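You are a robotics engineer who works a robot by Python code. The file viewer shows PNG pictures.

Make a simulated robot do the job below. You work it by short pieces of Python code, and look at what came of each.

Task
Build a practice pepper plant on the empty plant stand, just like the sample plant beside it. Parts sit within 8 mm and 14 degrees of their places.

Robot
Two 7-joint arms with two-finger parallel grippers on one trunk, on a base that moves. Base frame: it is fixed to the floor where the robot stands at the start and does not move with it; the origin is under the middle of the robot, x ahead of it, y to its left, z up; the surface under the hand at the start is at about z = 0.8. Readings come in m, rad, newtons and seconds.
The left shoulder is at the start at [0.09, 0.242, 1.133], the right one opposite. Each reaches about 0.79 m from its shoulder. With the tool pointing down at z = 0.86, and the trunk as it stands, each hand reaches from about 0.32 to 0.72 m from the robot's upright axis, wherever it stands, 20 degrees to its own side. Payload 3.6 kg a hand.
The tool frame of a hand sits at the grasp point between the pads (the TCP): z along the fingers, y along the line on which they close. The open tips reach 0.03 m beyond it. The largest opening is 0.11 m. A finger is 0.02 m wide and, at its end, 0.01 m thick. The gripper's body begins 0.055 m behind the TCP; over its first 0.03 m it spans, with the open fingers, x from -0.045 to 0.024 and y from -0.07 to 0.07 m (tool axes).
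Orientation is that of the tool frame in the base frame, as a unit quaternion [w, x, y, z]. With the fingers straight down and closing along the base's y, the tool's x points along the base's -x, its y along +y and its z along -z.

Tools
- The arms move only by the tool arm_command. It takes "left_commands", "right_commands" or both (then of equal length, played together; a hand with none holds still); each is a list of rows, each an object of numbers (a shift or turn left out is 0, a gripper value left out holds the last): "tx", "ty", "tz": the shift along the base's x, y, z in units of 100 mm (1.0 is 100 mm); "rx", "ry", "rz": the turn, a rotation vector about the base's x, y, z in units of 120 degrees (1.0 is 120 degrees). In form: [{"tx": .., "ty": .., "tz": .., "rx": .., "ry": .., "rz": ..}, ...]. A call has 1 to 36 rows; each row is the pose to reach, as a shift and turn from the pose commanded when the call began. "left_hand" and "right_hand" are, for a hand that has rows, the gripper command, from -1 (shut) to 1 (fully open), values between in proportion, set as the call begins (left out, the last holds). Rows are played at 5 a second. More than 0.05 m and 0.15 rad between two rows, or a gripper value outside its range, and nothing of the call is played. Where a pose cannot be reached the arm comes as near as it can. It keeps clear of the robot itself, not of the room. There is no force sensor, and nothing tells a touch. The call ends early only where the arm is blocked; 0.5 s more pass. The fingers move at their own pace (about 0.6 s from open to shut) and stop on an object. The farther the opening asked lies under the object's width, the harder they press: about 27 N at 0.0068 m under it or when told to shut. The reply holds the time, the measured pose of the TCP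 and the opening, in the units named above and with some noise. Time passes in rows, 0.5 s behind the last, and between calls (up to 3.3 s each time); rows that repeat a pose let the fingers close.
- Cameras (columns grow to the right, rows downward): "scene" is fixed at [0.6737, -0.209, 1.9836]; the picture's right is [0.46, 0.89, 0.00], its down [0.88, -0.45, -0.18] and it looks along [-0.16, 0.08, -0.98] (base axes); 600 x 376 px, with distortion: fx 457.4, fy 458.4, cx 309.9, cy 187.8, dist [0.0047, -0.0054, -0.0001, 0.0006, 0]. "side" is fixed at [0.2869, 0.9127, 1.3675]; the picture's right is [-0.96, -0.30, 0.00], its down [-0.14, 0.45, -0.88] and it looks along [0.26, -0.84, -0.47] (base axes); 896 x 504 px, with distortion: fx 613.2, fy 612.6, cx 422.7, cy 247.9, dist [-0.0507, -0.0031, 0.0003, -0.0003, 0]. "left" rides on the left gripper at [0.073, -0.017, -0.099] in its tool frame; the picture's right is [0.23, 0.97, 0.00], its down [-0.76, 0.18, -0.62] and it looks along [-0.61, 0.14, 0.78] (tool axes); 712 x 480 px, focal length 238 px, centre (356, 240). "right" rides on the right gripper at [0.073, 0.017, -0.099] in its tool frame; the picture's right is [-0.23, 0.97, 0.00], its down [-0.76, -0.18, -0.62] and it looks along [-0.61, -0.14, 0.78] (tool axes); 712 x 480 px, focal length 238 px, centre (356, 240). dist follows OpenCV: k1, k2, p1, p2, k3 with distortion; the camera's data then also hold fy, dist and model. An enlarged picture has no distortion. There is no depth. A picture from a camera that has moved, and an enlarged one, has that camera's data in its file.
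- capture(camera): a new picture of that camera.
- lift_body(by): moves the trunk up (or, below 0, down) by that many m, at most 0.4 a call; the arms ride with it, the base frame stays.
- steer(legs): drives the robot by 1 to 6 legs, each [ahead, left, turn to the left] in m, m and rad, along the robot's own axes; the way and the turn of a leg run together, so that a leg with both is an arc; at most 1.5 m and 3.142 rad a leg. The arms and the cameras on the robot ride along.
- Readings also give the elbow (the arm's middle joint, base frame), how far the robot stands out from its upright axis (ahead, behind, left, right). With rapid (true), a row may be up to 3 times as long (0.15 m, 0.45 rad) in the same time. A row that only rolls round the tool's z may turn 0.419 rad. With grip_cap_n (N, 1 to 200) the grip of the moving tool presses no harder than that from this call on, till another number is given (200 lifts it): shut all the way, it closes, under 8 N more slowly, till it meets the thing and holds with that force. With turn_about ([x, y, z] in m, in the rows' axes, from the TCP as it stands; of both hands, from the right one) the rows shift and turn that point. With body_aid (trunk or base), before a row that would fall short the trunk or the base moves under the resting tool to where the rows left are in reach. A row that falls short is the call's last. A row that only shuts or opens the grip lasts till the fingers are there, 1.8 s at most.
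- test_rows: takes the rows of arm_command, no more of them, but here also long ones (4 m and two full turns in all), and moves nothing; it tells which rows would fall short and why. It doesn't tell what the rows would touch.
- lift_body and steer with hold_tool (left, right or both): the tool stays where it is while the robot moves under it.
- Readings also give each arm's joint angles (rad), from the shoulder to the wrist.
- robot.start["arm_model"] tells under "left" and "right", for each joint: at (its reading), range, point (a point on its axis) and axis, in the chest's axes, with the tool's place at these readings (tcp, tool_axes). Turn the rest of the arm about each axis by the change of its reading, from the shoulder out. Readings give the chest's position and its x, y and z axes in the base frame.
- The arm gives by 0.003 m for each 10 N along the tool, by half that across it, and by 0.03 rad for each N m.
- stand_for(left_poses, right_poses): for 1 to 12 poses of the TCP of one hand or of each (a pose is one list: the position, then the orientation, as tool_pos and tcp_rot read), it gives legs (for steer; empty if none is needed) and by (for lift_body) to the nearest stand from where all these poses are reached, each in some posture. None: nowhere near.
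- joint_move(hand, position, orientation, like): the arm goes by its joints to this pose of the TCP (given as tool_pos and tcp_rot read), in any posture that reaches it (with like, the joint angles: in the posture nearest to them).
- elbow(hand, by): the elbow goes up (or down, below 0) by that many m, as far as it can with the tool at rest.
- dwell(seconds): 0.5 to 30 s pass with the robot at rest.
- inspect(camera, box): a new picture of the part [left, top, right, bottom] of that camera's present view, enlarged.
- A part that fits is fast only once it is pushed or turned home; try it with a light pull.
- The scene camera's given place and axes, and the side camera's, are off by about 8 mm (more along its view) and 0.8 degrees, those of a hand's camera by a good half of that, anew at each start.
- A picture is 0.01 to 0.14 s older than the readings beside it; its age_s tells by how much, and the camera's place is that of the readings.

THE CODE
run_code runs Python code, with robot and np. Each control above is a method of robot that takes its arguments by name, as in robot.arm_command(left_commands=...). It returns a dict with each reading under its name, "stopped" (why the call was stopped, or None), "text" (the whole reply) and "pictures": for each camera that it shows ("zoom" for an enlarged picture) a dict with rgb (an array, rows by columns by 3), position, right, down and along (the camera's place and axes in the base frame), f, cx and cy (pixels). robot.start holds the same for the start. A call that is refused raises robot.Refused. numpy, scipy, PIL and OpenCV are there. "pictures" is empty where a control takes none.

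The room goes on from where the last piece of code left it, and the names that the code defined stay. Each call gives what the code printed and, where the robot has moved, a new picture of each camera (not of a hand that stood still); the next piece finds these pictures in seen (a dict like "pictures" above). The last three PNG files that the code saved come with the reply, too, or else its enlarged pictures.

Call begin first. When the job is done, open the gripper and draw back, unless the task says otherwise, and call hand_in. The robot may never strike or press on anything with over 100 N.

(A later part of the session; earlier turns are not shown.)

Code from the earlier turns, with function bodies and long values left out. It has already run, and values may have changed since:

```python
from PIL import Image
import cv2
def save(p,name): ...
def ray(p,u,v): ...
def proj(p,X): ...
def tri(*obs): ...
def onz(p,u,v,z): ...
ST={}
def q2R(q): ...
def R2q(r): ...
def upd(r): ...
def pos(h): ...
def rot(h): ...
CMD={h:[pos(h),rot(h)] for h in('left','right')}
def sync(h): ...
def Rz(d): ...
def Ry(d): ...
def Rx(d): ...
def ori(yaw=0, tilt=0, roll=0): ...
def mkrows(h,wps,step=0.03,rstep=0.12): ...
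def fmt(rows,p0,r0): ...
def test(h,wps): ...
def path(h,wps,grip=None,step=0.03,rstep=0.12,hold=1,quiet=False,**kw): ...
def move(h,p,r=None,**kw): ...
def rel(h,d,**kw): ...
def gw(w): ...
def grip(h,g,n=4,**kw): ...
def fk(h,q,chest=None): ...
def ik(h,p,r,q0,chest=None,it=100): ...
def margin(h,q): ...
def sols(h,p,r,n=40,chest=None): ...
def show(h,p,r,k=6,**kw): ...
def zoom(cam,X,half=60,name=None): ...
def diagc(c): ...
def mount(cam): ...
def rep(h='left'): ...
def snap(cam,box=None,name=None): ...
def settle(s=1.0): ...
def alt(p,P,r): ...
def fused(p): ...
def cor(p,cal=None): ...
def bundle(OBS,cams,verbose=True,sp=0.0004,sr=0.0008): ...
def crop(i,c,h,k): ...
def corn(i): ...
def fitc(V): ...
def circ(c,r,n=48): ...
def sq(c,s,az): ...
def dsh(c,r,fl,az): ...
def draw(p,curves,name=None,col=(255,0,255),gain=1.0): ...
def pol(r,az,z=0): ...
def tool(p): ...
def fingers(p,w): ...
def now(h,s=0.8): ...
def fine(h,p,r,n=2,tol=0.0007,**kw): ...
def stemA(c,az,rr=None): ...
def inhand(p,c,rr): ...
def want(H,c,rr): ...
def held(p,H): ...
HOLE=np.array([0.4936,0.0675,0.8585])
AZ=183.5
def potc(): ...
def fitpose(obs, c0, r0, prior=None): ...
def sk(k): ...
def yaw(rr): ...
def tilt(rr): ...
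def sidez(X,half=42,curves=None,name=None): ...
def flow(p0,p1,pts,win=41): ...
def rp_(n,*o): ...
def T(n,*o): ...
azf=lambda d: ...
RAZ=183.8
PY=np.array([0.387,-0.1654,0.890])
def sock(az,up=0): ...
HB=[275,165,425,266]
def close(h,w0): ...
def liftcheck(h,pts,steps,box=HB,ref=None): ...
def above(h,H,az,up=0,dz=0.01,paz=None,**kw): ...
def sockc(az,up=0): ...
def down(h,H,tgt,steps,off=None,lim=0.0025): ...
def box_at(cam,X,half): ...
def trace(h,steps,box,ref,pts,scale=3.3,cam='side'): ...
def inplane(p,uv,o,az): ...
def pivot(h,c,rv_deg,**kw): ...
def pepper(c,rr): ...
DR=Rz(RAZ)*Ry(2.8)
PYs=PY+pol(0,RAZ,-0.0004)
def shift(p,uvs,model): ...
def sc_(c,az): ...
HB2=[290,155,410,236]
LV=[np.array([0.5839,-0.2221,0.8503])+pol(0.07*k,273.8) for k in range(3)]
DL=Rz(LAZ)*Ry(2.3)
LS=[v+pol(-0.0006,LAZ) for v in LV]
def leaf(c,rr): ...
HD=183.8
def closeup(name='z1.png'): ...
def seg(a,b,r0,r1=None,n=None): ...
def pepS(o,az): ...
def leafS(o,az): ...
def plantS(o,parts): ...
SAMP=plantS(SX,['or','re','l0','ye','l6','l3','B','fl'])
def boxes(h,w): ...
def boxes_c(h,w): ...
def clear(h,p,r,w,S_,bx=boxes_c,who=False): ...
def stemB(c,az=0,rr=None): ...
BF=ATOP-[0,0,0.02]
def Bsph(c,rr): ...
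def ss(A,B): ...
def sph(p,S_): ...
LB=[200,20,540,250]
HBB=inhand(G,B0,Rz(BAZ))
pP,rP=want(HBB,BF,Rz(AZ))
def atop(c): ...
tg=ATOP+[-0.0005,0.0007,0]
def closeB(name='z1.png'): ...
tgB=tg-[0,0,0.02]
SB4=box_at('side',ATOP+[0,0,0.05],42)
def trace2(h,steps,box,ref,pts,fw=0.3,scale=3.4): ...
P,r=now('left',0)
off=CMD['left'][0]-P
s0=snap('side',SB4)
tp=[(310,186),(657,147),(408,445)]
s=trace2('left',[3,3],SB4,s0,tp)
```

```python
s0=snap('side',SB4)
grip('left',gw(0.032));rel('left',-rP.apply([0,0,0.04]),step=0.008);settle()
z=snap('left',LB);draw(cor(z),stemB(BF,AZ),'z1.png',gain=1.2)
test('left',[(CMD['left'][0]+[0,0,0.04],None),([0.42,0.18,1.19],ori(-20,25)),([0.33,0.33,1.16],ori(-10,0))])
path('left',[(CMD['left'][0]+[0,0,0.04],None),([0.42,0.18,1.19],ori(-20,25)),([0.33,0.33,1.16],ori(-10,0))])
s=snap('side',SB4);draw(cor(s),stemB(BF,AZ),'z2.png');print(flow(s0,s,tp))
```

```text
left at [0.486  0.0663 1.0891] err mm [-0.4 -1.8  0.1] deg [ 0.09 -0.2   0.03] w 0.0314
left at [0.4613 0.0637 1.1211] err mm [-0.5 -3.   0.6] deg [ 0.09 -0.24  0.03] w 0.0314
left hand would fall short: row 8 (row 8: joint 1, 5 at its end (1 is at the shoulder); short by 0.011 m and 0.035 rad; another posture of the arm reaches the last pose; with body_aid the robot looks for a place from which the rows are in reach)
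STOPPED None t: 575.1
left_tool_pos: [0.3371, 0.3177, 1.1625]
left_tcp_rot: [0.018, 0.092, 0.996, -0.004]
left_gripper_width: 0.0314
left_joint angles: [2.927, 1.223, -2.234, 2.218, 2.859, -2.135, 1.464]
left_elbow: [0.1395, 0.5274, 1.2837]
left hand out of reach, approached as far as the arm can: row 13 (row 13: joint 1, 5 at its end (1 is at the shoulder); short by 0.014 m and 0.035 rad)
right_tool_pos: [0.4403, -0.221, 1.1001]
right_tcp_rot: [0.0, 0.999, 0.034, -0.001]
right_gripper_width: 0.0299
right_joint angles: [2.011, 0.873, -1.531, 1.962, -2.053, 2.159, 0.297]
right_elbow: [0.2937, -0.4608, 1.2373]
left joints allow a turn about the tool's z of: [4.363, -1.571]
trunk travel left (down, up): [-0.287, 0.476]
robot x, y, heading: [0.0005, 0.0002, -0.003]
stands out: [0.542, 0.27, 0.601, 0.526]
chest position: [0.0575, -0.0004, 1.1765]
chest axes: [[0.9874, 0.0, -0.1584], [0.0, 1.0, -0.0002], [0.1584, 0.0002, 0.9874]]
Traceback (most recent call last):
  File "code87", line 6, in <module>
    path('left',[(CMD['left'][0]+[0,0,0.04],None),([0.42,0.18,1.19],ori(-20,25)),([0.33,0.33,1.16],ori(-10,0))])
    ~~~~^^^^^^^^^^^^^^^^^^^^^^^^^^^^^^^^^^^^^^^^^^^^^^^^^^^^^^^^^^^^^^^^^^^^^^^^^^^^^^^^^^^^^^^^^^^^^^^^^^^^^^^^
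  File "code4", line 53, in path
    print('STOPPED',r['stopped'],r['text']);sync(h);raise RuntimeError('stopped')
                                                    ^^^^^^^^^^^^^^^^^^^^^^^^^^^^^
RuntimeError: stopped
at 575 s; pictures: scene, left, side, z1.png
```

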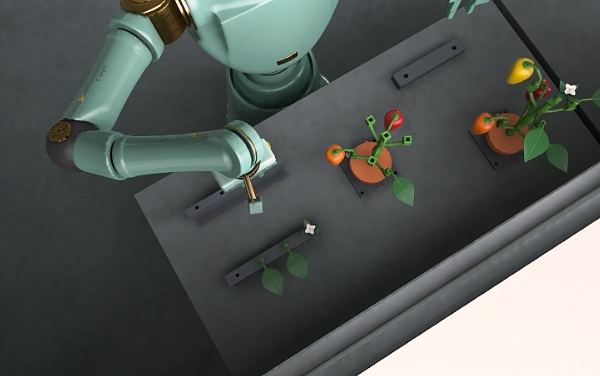

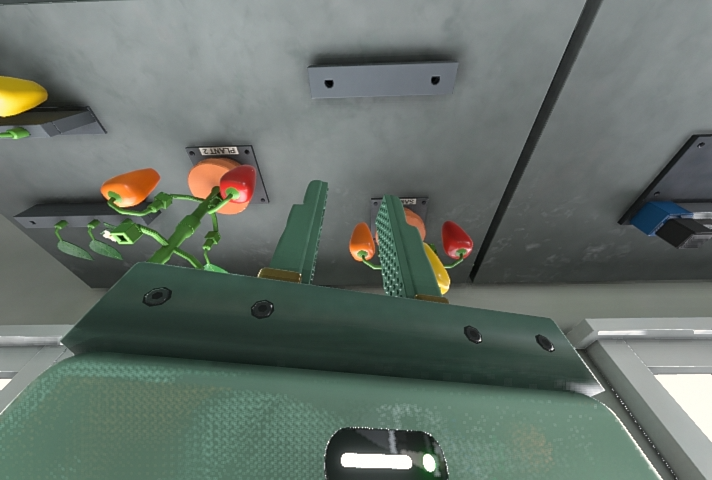

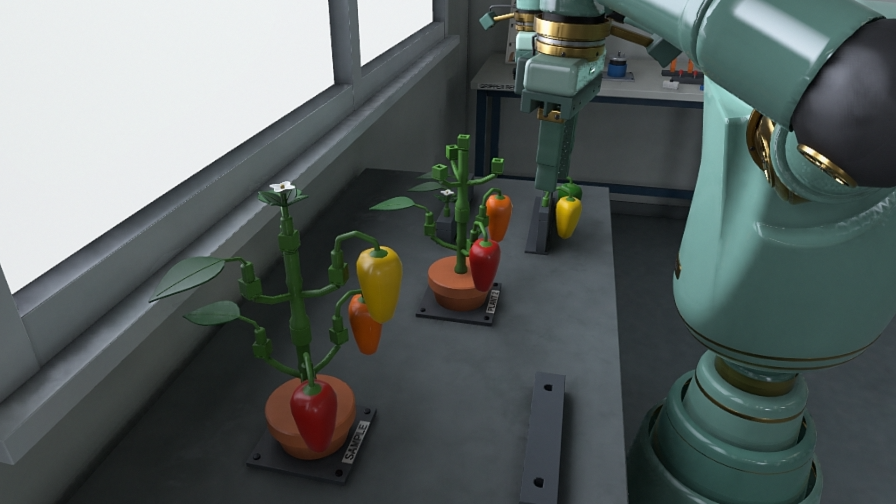

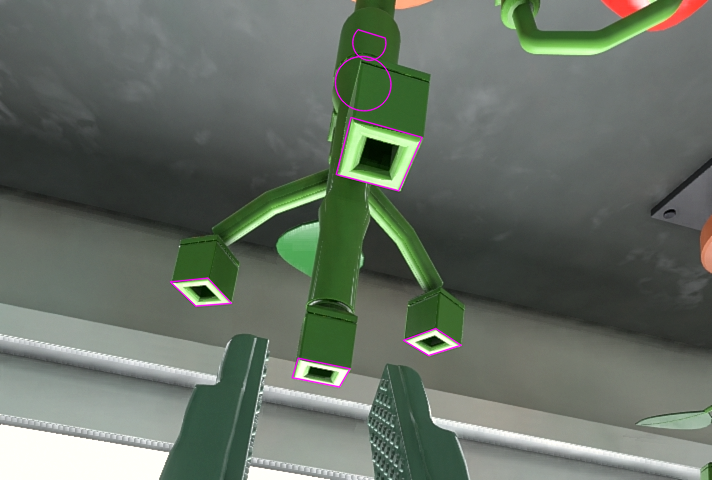

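```python
s=snap('side',SB4);print(flow(s0,s,tp))
UP=0.1153
def sockB(az): return BF+pol(0.052,az,0.1023)
NEW=plantS(HOLE,['or','re','l0','B'])
wpY=[(PY+[0,0,0.10],ori(RAZ)),(PY+[0,0,0.033],ori(RAZ)),(PY+[0,0,0.2],ori(RAZ)),([0.42,-0.05,1.13],ori(RAZ,2.8)),(sockB(183.5)+[0,0,0.07],ori(183.5,2.8)),(sockB(183.5)+[0,0,0.025],ori(183.5,2.8))]
test('right',wpY)
move('right',PY+[0,0,0.10],ori(RAZ),grip=gw(0.032))
fine('right',PY+[0,0,0.055],ori(RAZ),step=0.015,n=1)
z=zoom('right',PY+[-0.01,0,0.015],55);draw(cor(z),pepper(PYs,DR),'z1.png')
```

```text
[[ 1.  -0. ]
 [ 0.8  0.5]
 [ 0.4  0. ]]
every row is in reach
right at [ 0.3867 -0.1649  0.9881] err mm [-0.3  0.5 -1.9] deg [-0.    0.11  0.1 ] w 0.0321
right fine [ 0.3866 -0.1644  0.9441] err [-0.4  1.  -0.9] [-0.03  0.2   0.36]
zoom 243 right f 1031.5 None
at 580 s; pictures: scene, right, side, z1.png
```

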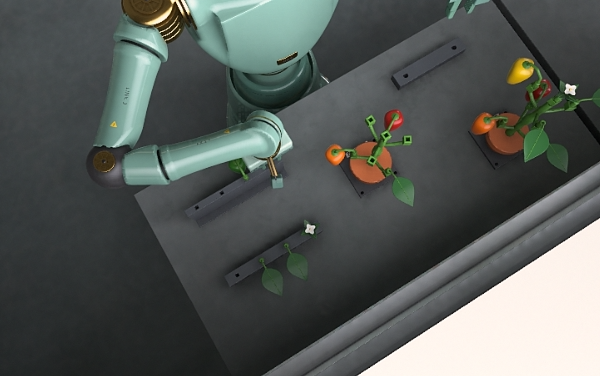

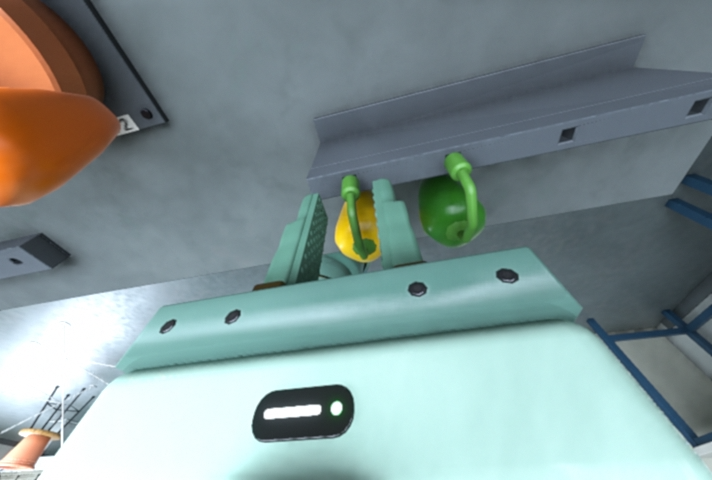

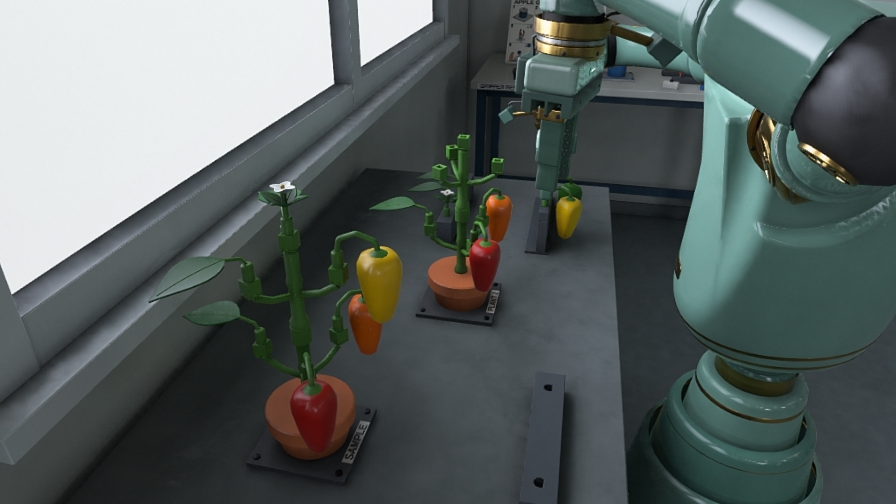

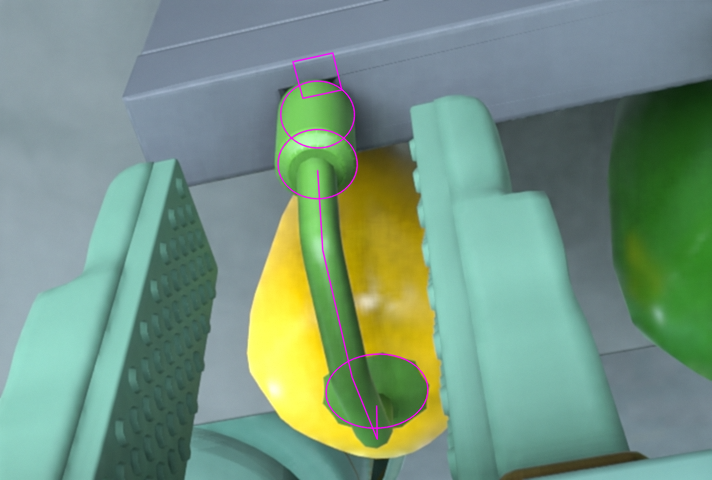

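```python
fine('right',PY+[0,0,0.0328],ori(RAZ),step=0.008)
close('right',0.018)
G=snap('right',HB);H=inhand(G,PYs,DR);print(H[0]);H[0][1]=-0.0002
pts=proj(cor(G),[PYs+[0,0,0.0155]])
r1=liftcheck('right',pts,[0.004,0.006,0.012,0.05],ref=G);c,rr=held(r1,H);draw(cor(r1),pepper(c,rr),'z1.png')
tg=sockB(183.5)
p,r=want(H,tg+[0,0,0.045],Rz(183.5))
wp=[([PY[0],PY[1],1.125],None),([0.415,-0.05,1.135],r),(p,r)]
print([round(float(clear('right',a,b,0.012,NEW)),3) for a,b in mkrows('right',wp+[want(H,tg,Rz(183.5))])])
path('right',wp,step=0.025)
fine('right',*want(H,tg+[0,0,0.021],Rz(183.5)),step=0.01)
r1=snap('right',HB2);c,rr=held(r1,H);draw(cor(r1),pepper(c,rr)[:3]+sc_(tg,183.5),'z2.png',gain=1.2)
sidez(tg,42,pepper(c,rr)+sc_(tg,183.5),'z3.png')
```

```text
right fine [ 0.3875 -0.165   0.923 ] err [0.5 0.4 0.2] [-0.03  0.22 -0.11]
right at [ 0.3872 -0.166   0.9223] err mm [ 0.3 -0.5 -0.2] deg [0.18 0.52 0.16] w 0.0115
right at [ 0.3877 -0.1652  0.9217] err mm [ 0.8  0.3 -0.8] deg [-0.15  0.17  0.04] w 0.0109
[-0.0007  0.      0.0332]
cmd z 0.9265 lag mm [-0.4  0.5  0. ] flow [ 0.2 -0.4] 0.0109
cmd z 0.9325 lag mm [0.  0.4 0.4] flow [-0.4  0.1] 0.0109
cmd z 0.9445 lag mm [0.1 1.4 0.6] flow [-0.2 -0.2] 0.0109
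cmd z 0.9945 lag mm [0.3 1.5 0. ] flow [ 0.2 -0.9] 0.0109
[0.123, 0.133, 0.147, 0.163, 0.182, 0.163, 0.147, 0.127, 0.102, 0.078, 0.057, 0.043, 0.034, 0.023, 0.001]
right at [0.4429 0.0628 1.1338] err mm [-0.9 -1.2 -0.5] deg [0.09 0.08 0.44] w 0.0109
right fine [0.4438 0.064  1.1098] err [ 0.  -0.  -0.5] [ 0.1   0.15 -0.14]
zoom 251 side f 3654.7 None
at 602 s; pictures: scene, right, side, z1.png, z2.png, z3.png
```

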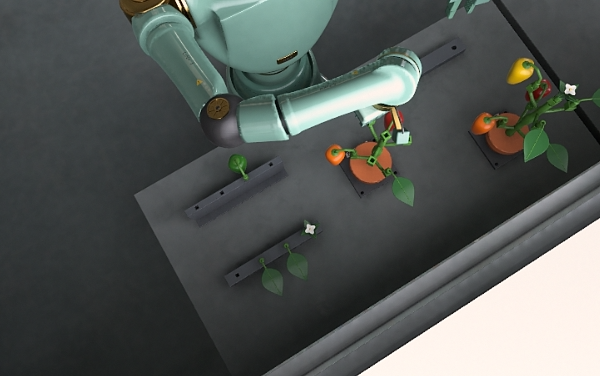

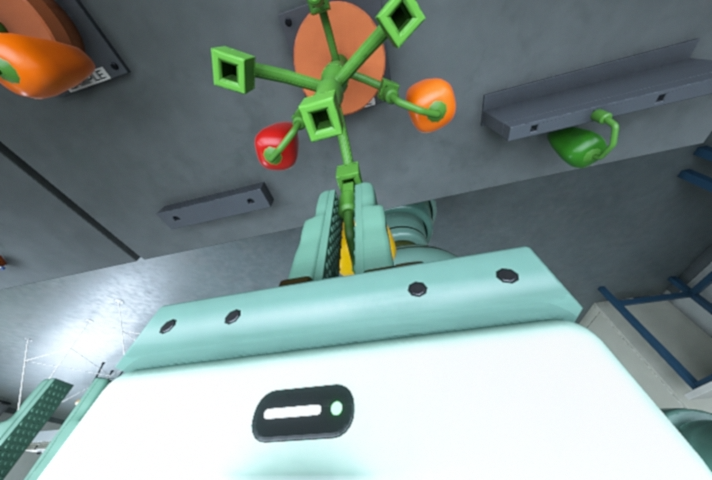

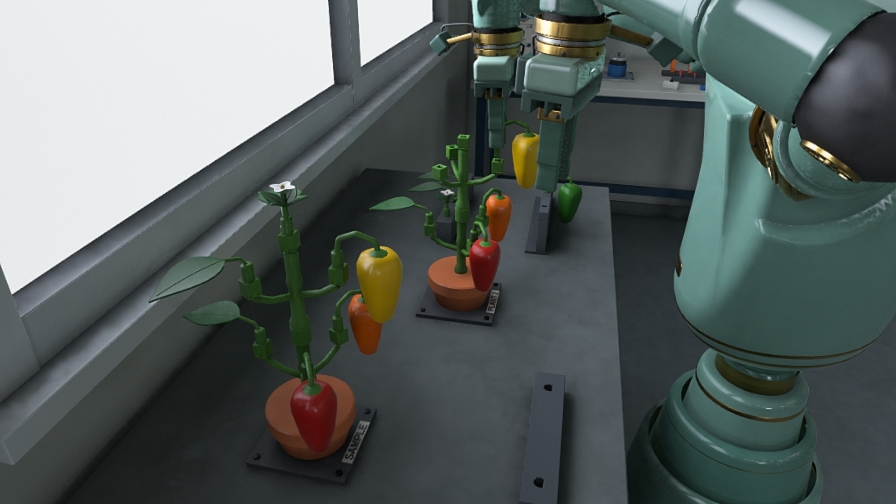

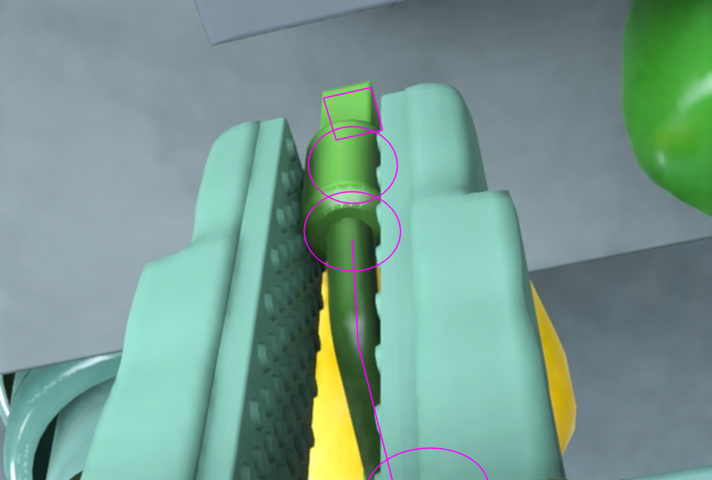

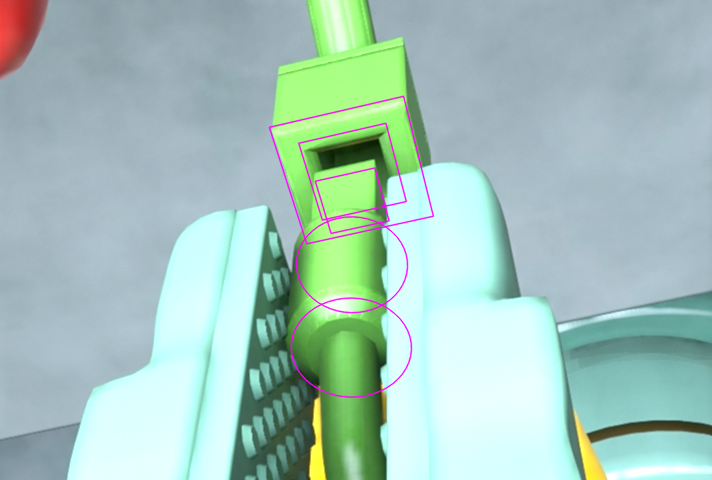

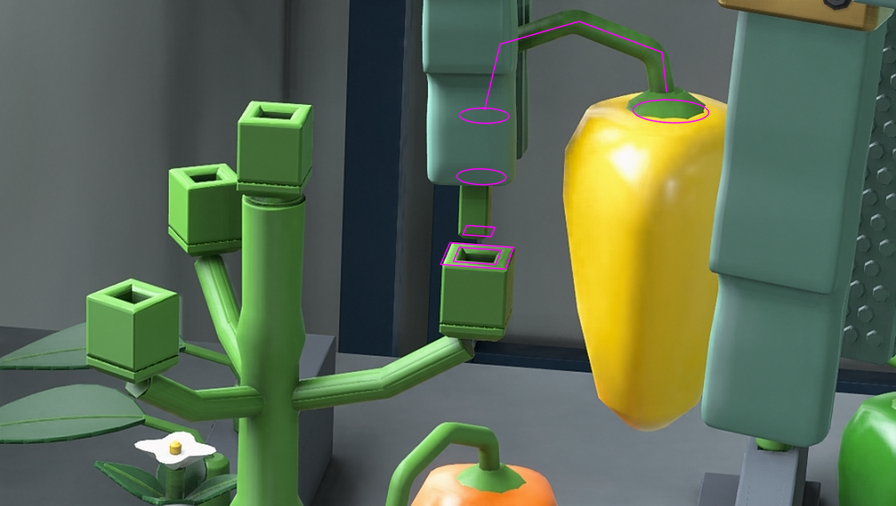

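```python
H[0][0]+=0.001;H[0][1]-=0.0001
tg=sockB(183.5)+[-0.0002,-0.0002,0]
fine('right',*want(H,tg+[0,0,0.0175],Rz(183.5)),step=0.004,tol=0.0005)
SB3=box_at('side',tg,42)
def closeup(name='z1.png',g=1.0):
    r1=snap('right',HB2);im=cv2.resize(np.clip(r1['rgb'][80:280,250:450]*g,0,255).astype(np.uint8),(500,500),interpolation=cv2.INTER_CUBIC)
    s1=snap('side',SB3);im2=cv2.resize(np.clip(s1['rgb'][193:313,388:508]*1.4,0,255).astype(np.uint8),(500,500),interpolation=cv2.INTER_CUBIC)
    Image.fromarray(np.hstack([im,im2])).save(name)
closeup(g=0.8)
```

```text
right fine [0.4426 0.0638 1.1056] err [-0.   0.2 -1.2] [-0.03  0.09 -0.16]
at 606 s; pictures: scene, right, side, z1.png
```

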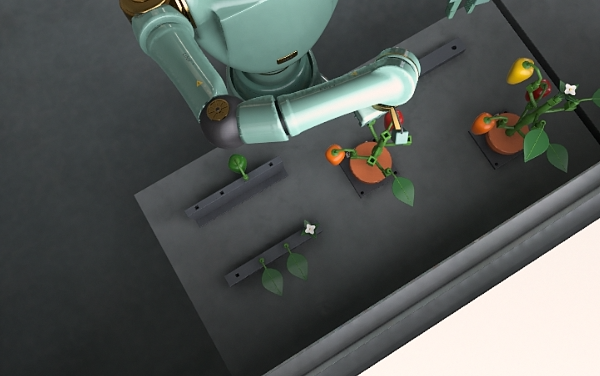

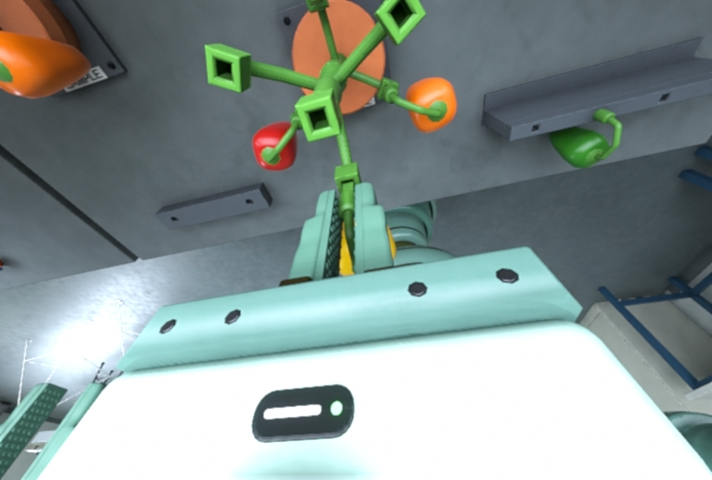

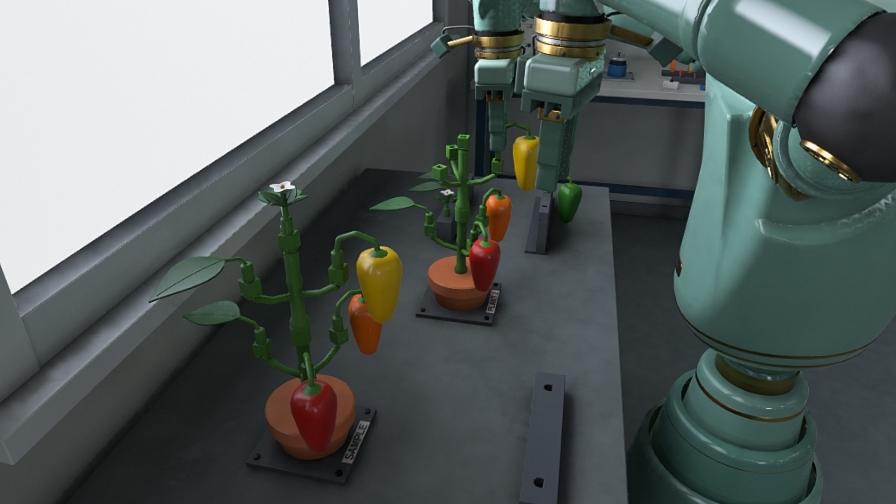

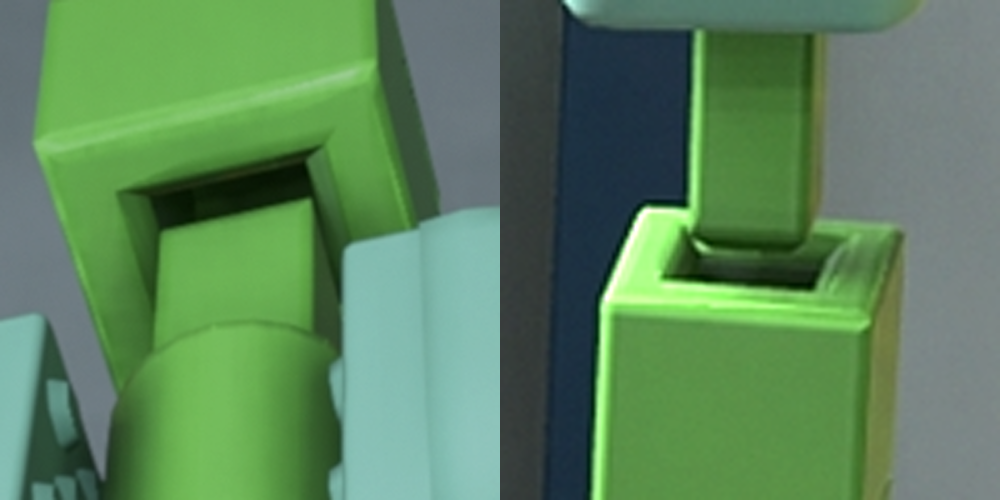

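```python
s0=snap('side',SB3);tp=[(246,115),(100,290)]
off=down('right',H,tg,[0.003,0.003,0.004,0.004,0.002,0.002,0.002,0.002,0.002],lim=0.0035)
s=snap('side',SB3);print('stem B motion mm',(flow(s0,s,tp)/3.8).round(2));draw(cor(s),pepper(sockB(183.5),Rz(183.5))+stemB(BF,AZ),'z1.png')
```

```text
part-target mm [ 0.1  0.2 15.1] give [0.2 0.  1.8] tilt [ 0.16 -0.01] yaw 183.3 0.0109
part-target mm [-0.4  0.1 12.2] give [-0.3 -0.1  1.9] tilt [ 0.15 -0.12] yaw 183.3 0.0109
part-target mm [-0.2 -0.   7.6] give [-0.1 -0.2  1.2] tilt [ 0.17 -0.05] yaw 183.4 0.0109
part-target mm [0.3 1.4 4. ] give [0.4 1.2 1.6] tilt [ 0.22 -0.02] yaw 183.3 0.0109
part-target mm [0.4 1.1 2.6] give [0.5 0.9 2.2] tilt [ 0.13 -0.17] yaw 183.4 0.0109
part-target mm [0.1 1.1 0.6] give [0.2 0.9 2.3] tilt [ 0.08 -0.03] yaw 183.3 0.0109
part-target mm [0.  0.9 0.3] give [0.1 0.6 4. ] tilt [ 0.01 -0.17] yaw 183.3 0.0109
resist
stem B motion mm [[ 0.24 -0.03]
 [ 0.21 -0.08]]
at 614 s; pictures: scene, right, side, z1.png
```

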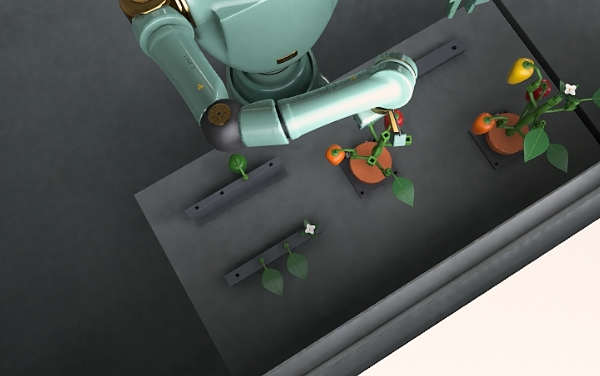

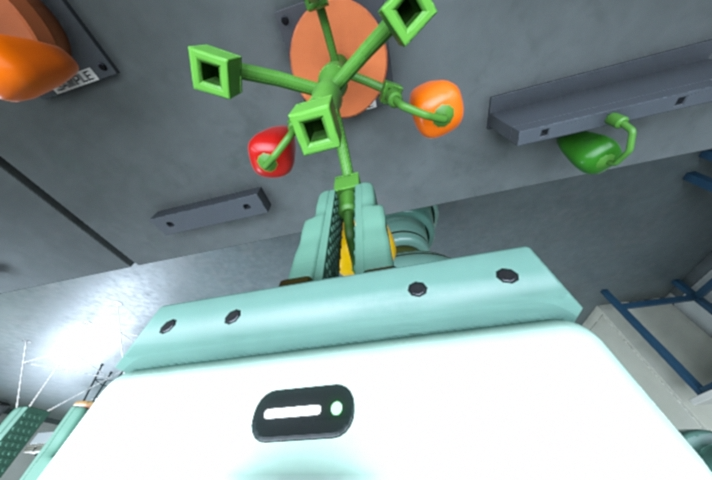

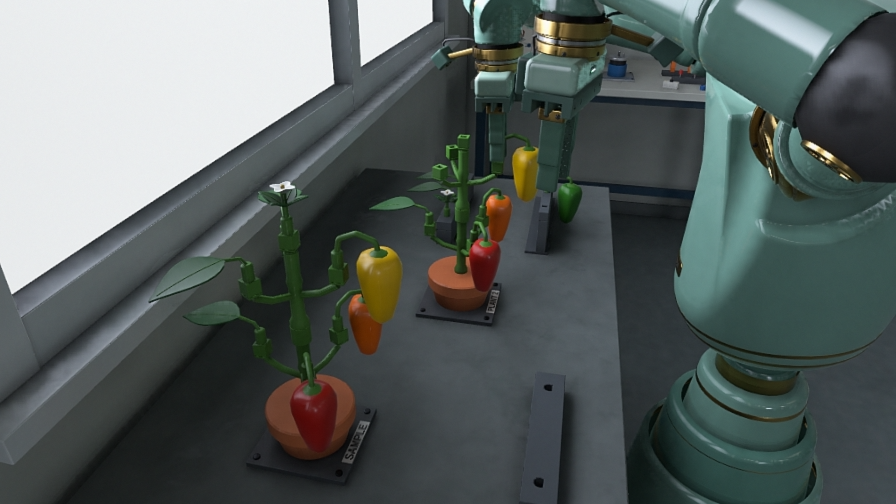

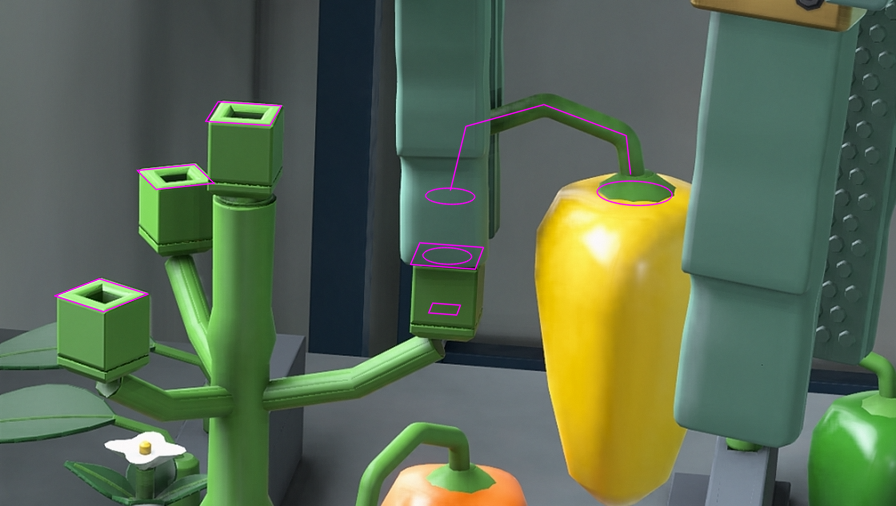

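```python
tp=[(246,115),(100,290),(636,180)]
s1=snap('side',SB3)
s=trace('right',[-2,-1.5,4],SB3,s1,tp,scale=3.8)
grip('right',gw(0.03));rel('right',[0,0,0.012],step=0.004);rel('right',[0,0,0.055]);settle()
s=snap('side',SB3);print((flow(s0,s,tp[:2])/3.8).round(2));draw(cor(s),pepper(sockB(183.5),Rz(183.5))+stemB(BF,AZ),'z1.png')
```

```text
cmd 1085.3 meas 1089.5 up mm [-0.03 -0.02 -0.15] right [0.09 0.07 0.07]
cmd 1083.8 meas 1089.5 up mm [-0.07 -0.08 -0.2 ] right [0.07 0.04 0.07]
cmd 1087.8 meas 1089.0 up mm [-0.05 -0.11  0.07] right [-0.21 -0.2  -0.3 ]
right at [0.4426 0.0645 1.0868] err mm [ 0.1  0.2 -1. ] deg [ 0.04  0.35 -0.11] w 0.0302
right at [0.4428 0.0645 1.0984] err mm [ 0.3  0.2 -1.4] deg [ 0.15  0.46 -0.11] w 0.0302
right at [0.4441 0.0651 1.1546] err mm [ 1.6  0.8 -0.2] deg [ 0.15  0.46 -0.11] w 0.0302
[[ 0.03  0.  ]
 [ 0.03 -0.  ]]
at 622 s; pictures: scene, right, side, z1.png
```

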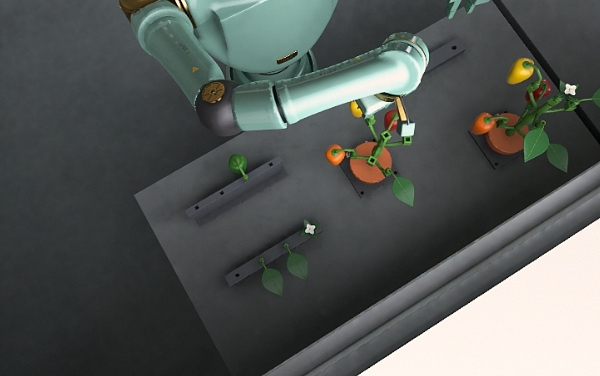

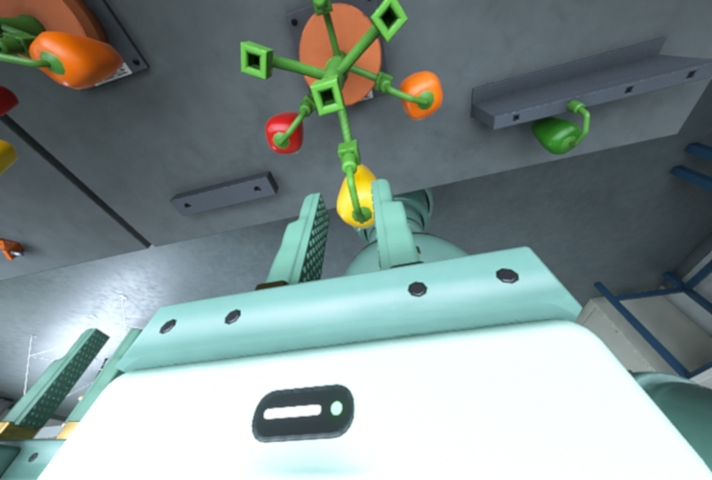

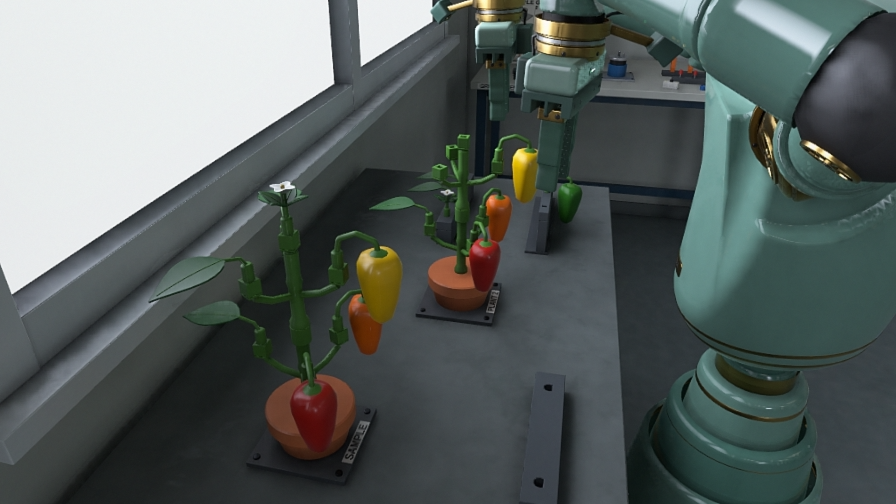

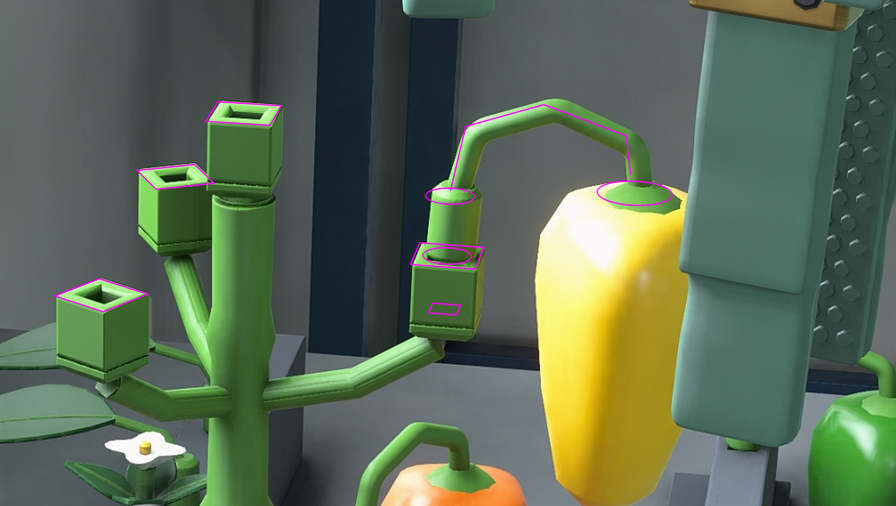

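```python
NEW=plantS(HOLE,['or','re','l0','B','ye'])
k=1
wp=[([0.45,-0.10,1.16],ori(183.8)),([0.56,-0.27,1.06],ori(183.8)),(LV[k]+[0,0,0.10],ori(183.8))]
test('right',wp+[(LV[k]+[0,0,0.033],None),(LV[k]+[0,0,0.25],None),([0.57,-0.02,1.16],ori(215)),(sockB(63.5)+[0,0,0.1],ori(243.5,-2.3)),(sockB(63.5)+[0,0,0.025],ori(243.5,-2.3))])
print([round(float(clear('right',a,b,0.032,NEW)),3) for a,b in mkrows('right',wp)])
```

```text
every row is in reach
[0.028, 0.039, 0.061, 0.086, 0.112, 0.13, 0.134, 0.143, 0.156, 0.169, 0.179, 0.192, 0.207, 0.223, 0.223, 0.215, 0.209, 0.208]
at 622 s; pictures: scene, side
```

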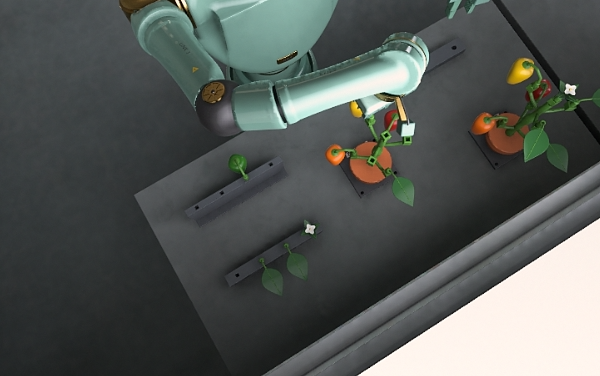

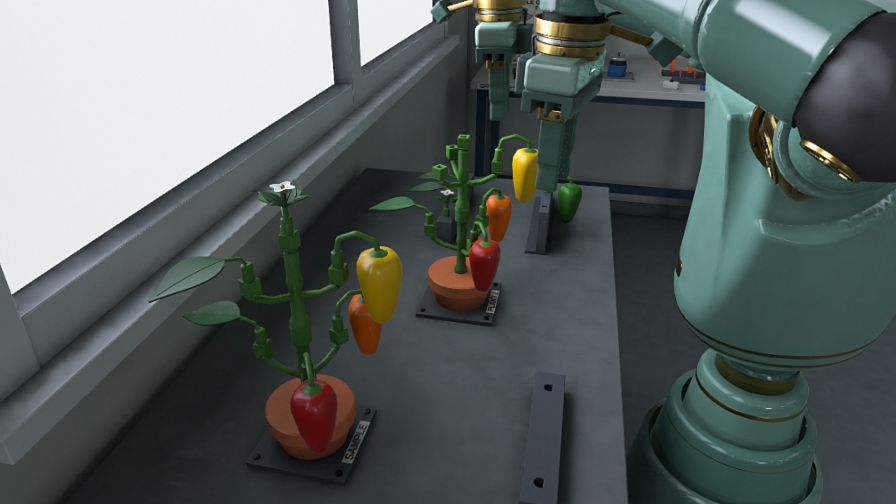

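```python
PL=0.0155
path('right',wp,grip=gw(0.032))
Ls=LS[k]+[-0.0008,-0.0003,0]
fine('right',Ls+[0.0005,0,0.06],ori(HD),step=0.015,n=1)
fine('right',Ls+[0.0005,0,0.0335],ori(HD),step=0.008)
z=snap('right',HB);draw(cor(z),leaf(Ls,DL),'z1.png',gain=1.4)
```

```text
right at [ 0.5902 -0.29    0.9504] err mm [1.7 1.9 0.1] deg [0.22 0.35 0.1 ] w 0.0319
right fine [ 0.5883 -0.2927  0.9101] err [ 0.6 -0.5 -0.2] [0.07 0.27 0.1 ]
right fine [ 0.5873 -0.2924  0.8842] err [-0.4 -0.2  0.4] [-0.2  -0.16  0.18]
at 634 s; pictures: scene, right, side, z1.png
```

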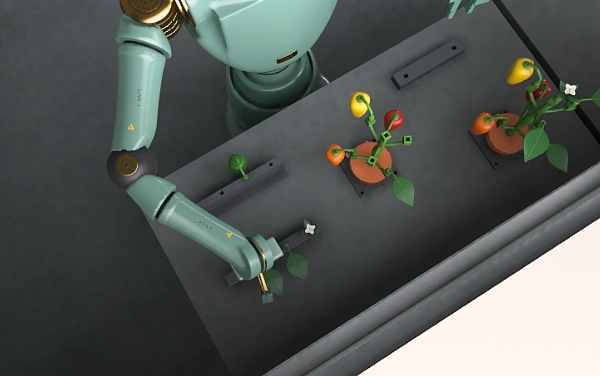

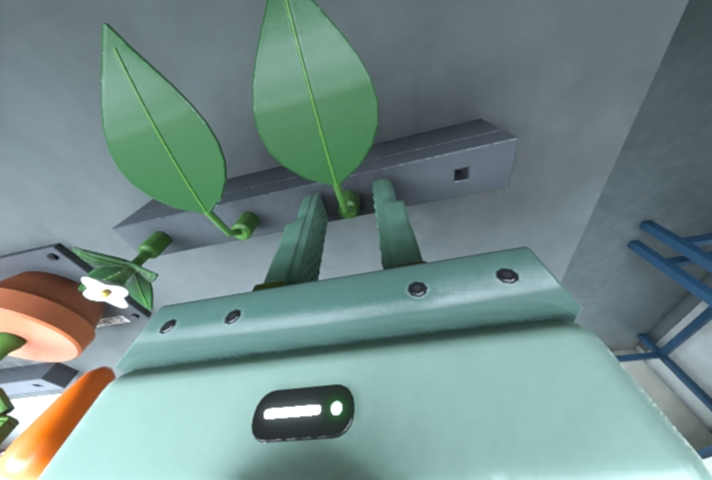

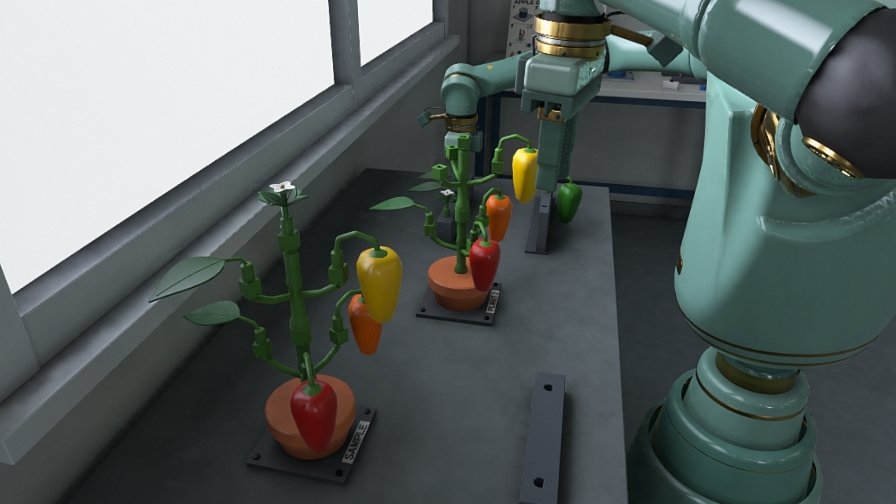

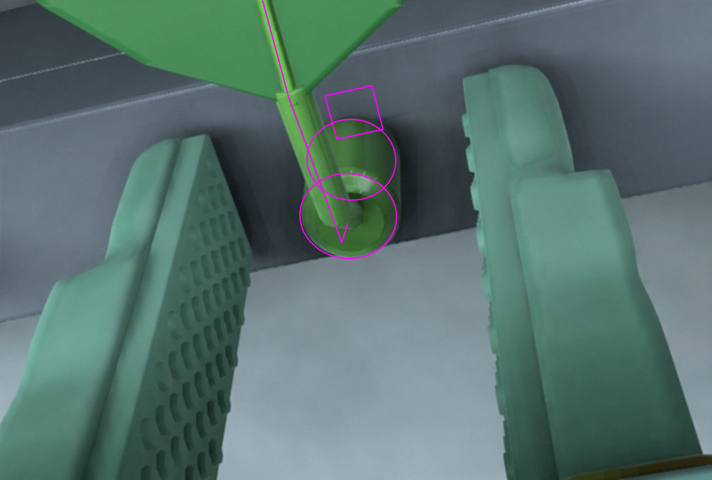

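```python
close('right',0.018)
G=snap('right',HB);H=inhand(G,Ls,DL);print(H[0]);H[0][1]=-0.0002
r1=liftcheck('right',[(290,95)],[0.004,0.006,0.012],ref=G)
rel('right',[0,0,0.06]);settle(0.5);r1=snap('right',HB);c,rr=held(r1,H);draw(cor(r1),leaf(c,rr),'z1.png',gain=1.2)
tg=sockB(63.5);p,r=want(H,tg+[0,0,0.07],Rz(63.5))
wp=[([0.585,-0.27,1.10],None),([0.58,-0.05,1.16],ori(205)),([0.55,0.07,1.165],r),(p,r)]
def leafclr(p,r,H,S_):
    Lf=np.array(leafS(np.zeros(3),0)+seg([0,0,-0.012],[0,0,0],0.005));Lf[:,:3]=p+r.apply(H[0])+(r*H[1]).apply(Lf[:,:3]);return round(float(ss(Lf,S_)),3)
print([(round(float(clear('right',a,b,0.012,np.r_[NEW,SAMP])),3),leafclr(a,b,H,np.r_[NEW,SAMP])) for a,b in mkrows('right',wp,0.04,0.2)])
test('right',wp)
```

```text
right at [ 0.5885 -0.2939  0.8837] err mm [ 0.8 -1.4 -1.3] deg [-0.05  0.45  0.41] w 0.0116
right at [ 0.5885 -0.2939  0.8837] err mm [ 0.8 -1.4 -1.3] deg [0.07 0.46 0.42] w 0.0112
[-0.0003 -0.0002  0.034 ]
cmd z 0.889 lag mm [ 0.3  0.7 -0.4] flow [ 0.1 -0.3] 0.0112
cmd z 0.895 lag mm [ 0.7 -0.   0.9] flow [ 0.  -0.2] 0.0112
cmd z 0.907 lag mm [ 0.3 -0.3  1.8] flow [-0.1 -0.2] 0.0112
right at [ 0.5893 -0.2932  0.9656] err mm [ 1.6 -0.7 -1.4] deg [0.18 0.46 0.42] w 0.0112
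[(0.221, 0.265), (0.23, 0.263), (0.232, 0.265), (0.239, 0.27), (0.213, 0.242), (0.191, 0.207), (0.172, 0.174), (0.143, 0.143), (0.118, 0.115), (0.1, 0.093), (0.085, 0.073), (0.077, 0.061), (0.06, 0.055), (0.051, 0.045), (0.046, 0.036), (0.05, 0.038)]
every row is in reach
at 645 s; pictures: scene, right, side, z1.png
```

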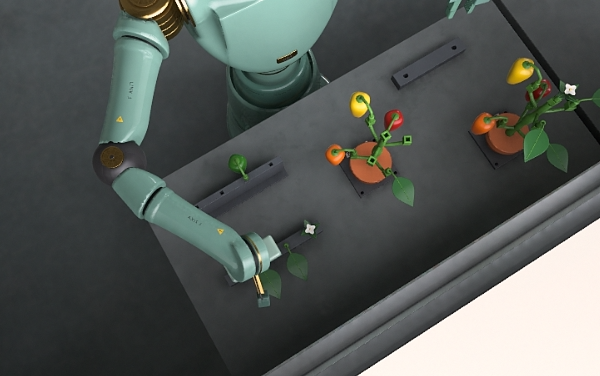

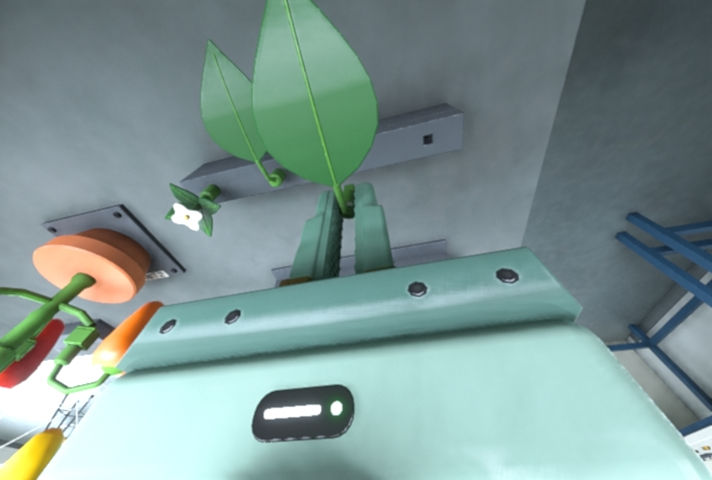

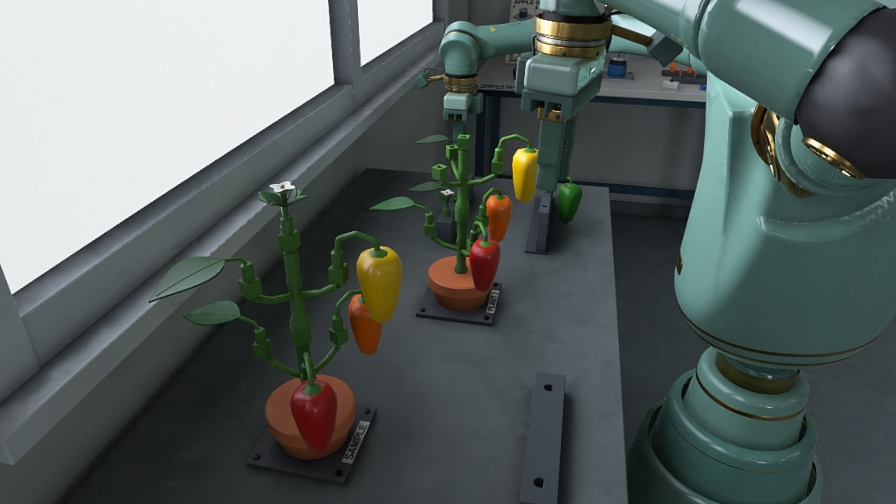

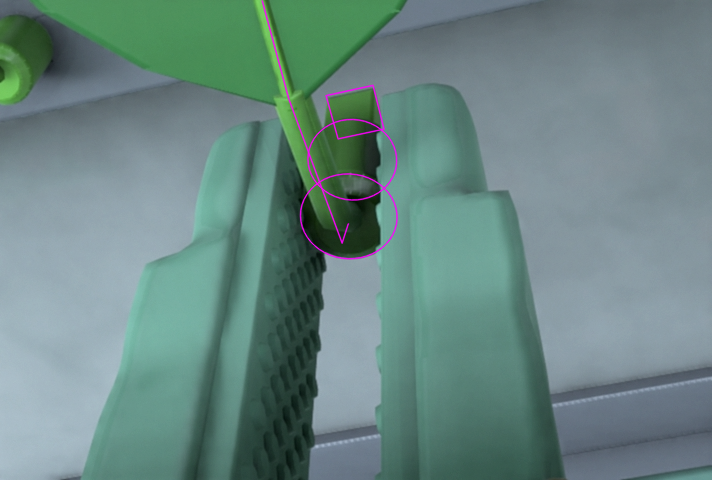

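```python
path('right',wp,step=0.025)
fine('right',*want(H,tg+[0,0,0.021],Rz(63.5)),step=0.012)
r1=snap('right',HB2);c,rr=held(r1,H);draw(cor(r1),leaf(c,rr)[2:3]+sc_(tg,63.5),'z1.png',gain=1.0)
sidez(tg,42,leaf(c,rr)+sc_(tg,63.5),'z2.png');print(ST['right_joint angles'],ST['right_elbow'])
```

```text
right at [0.5167 0.1116 1.1571] err mm [ 0.4 -1.1 -3. ] deg [0.03 0.29 0.15] w 0.0112
right fine [0.5168 0.112  1.1116] err [ 0.5 -0.7  0.6] [-0.21 -0.06  0.06]
zoom 266 side f 3670.2 None
[1.997, -0.253, -1.588, 0.833, -1.99, 2.023, -0.688] [0.3586, -0.1336, 1.2606]
at 655 s; pictures: scene, right, side, z1.png, z2.png
```

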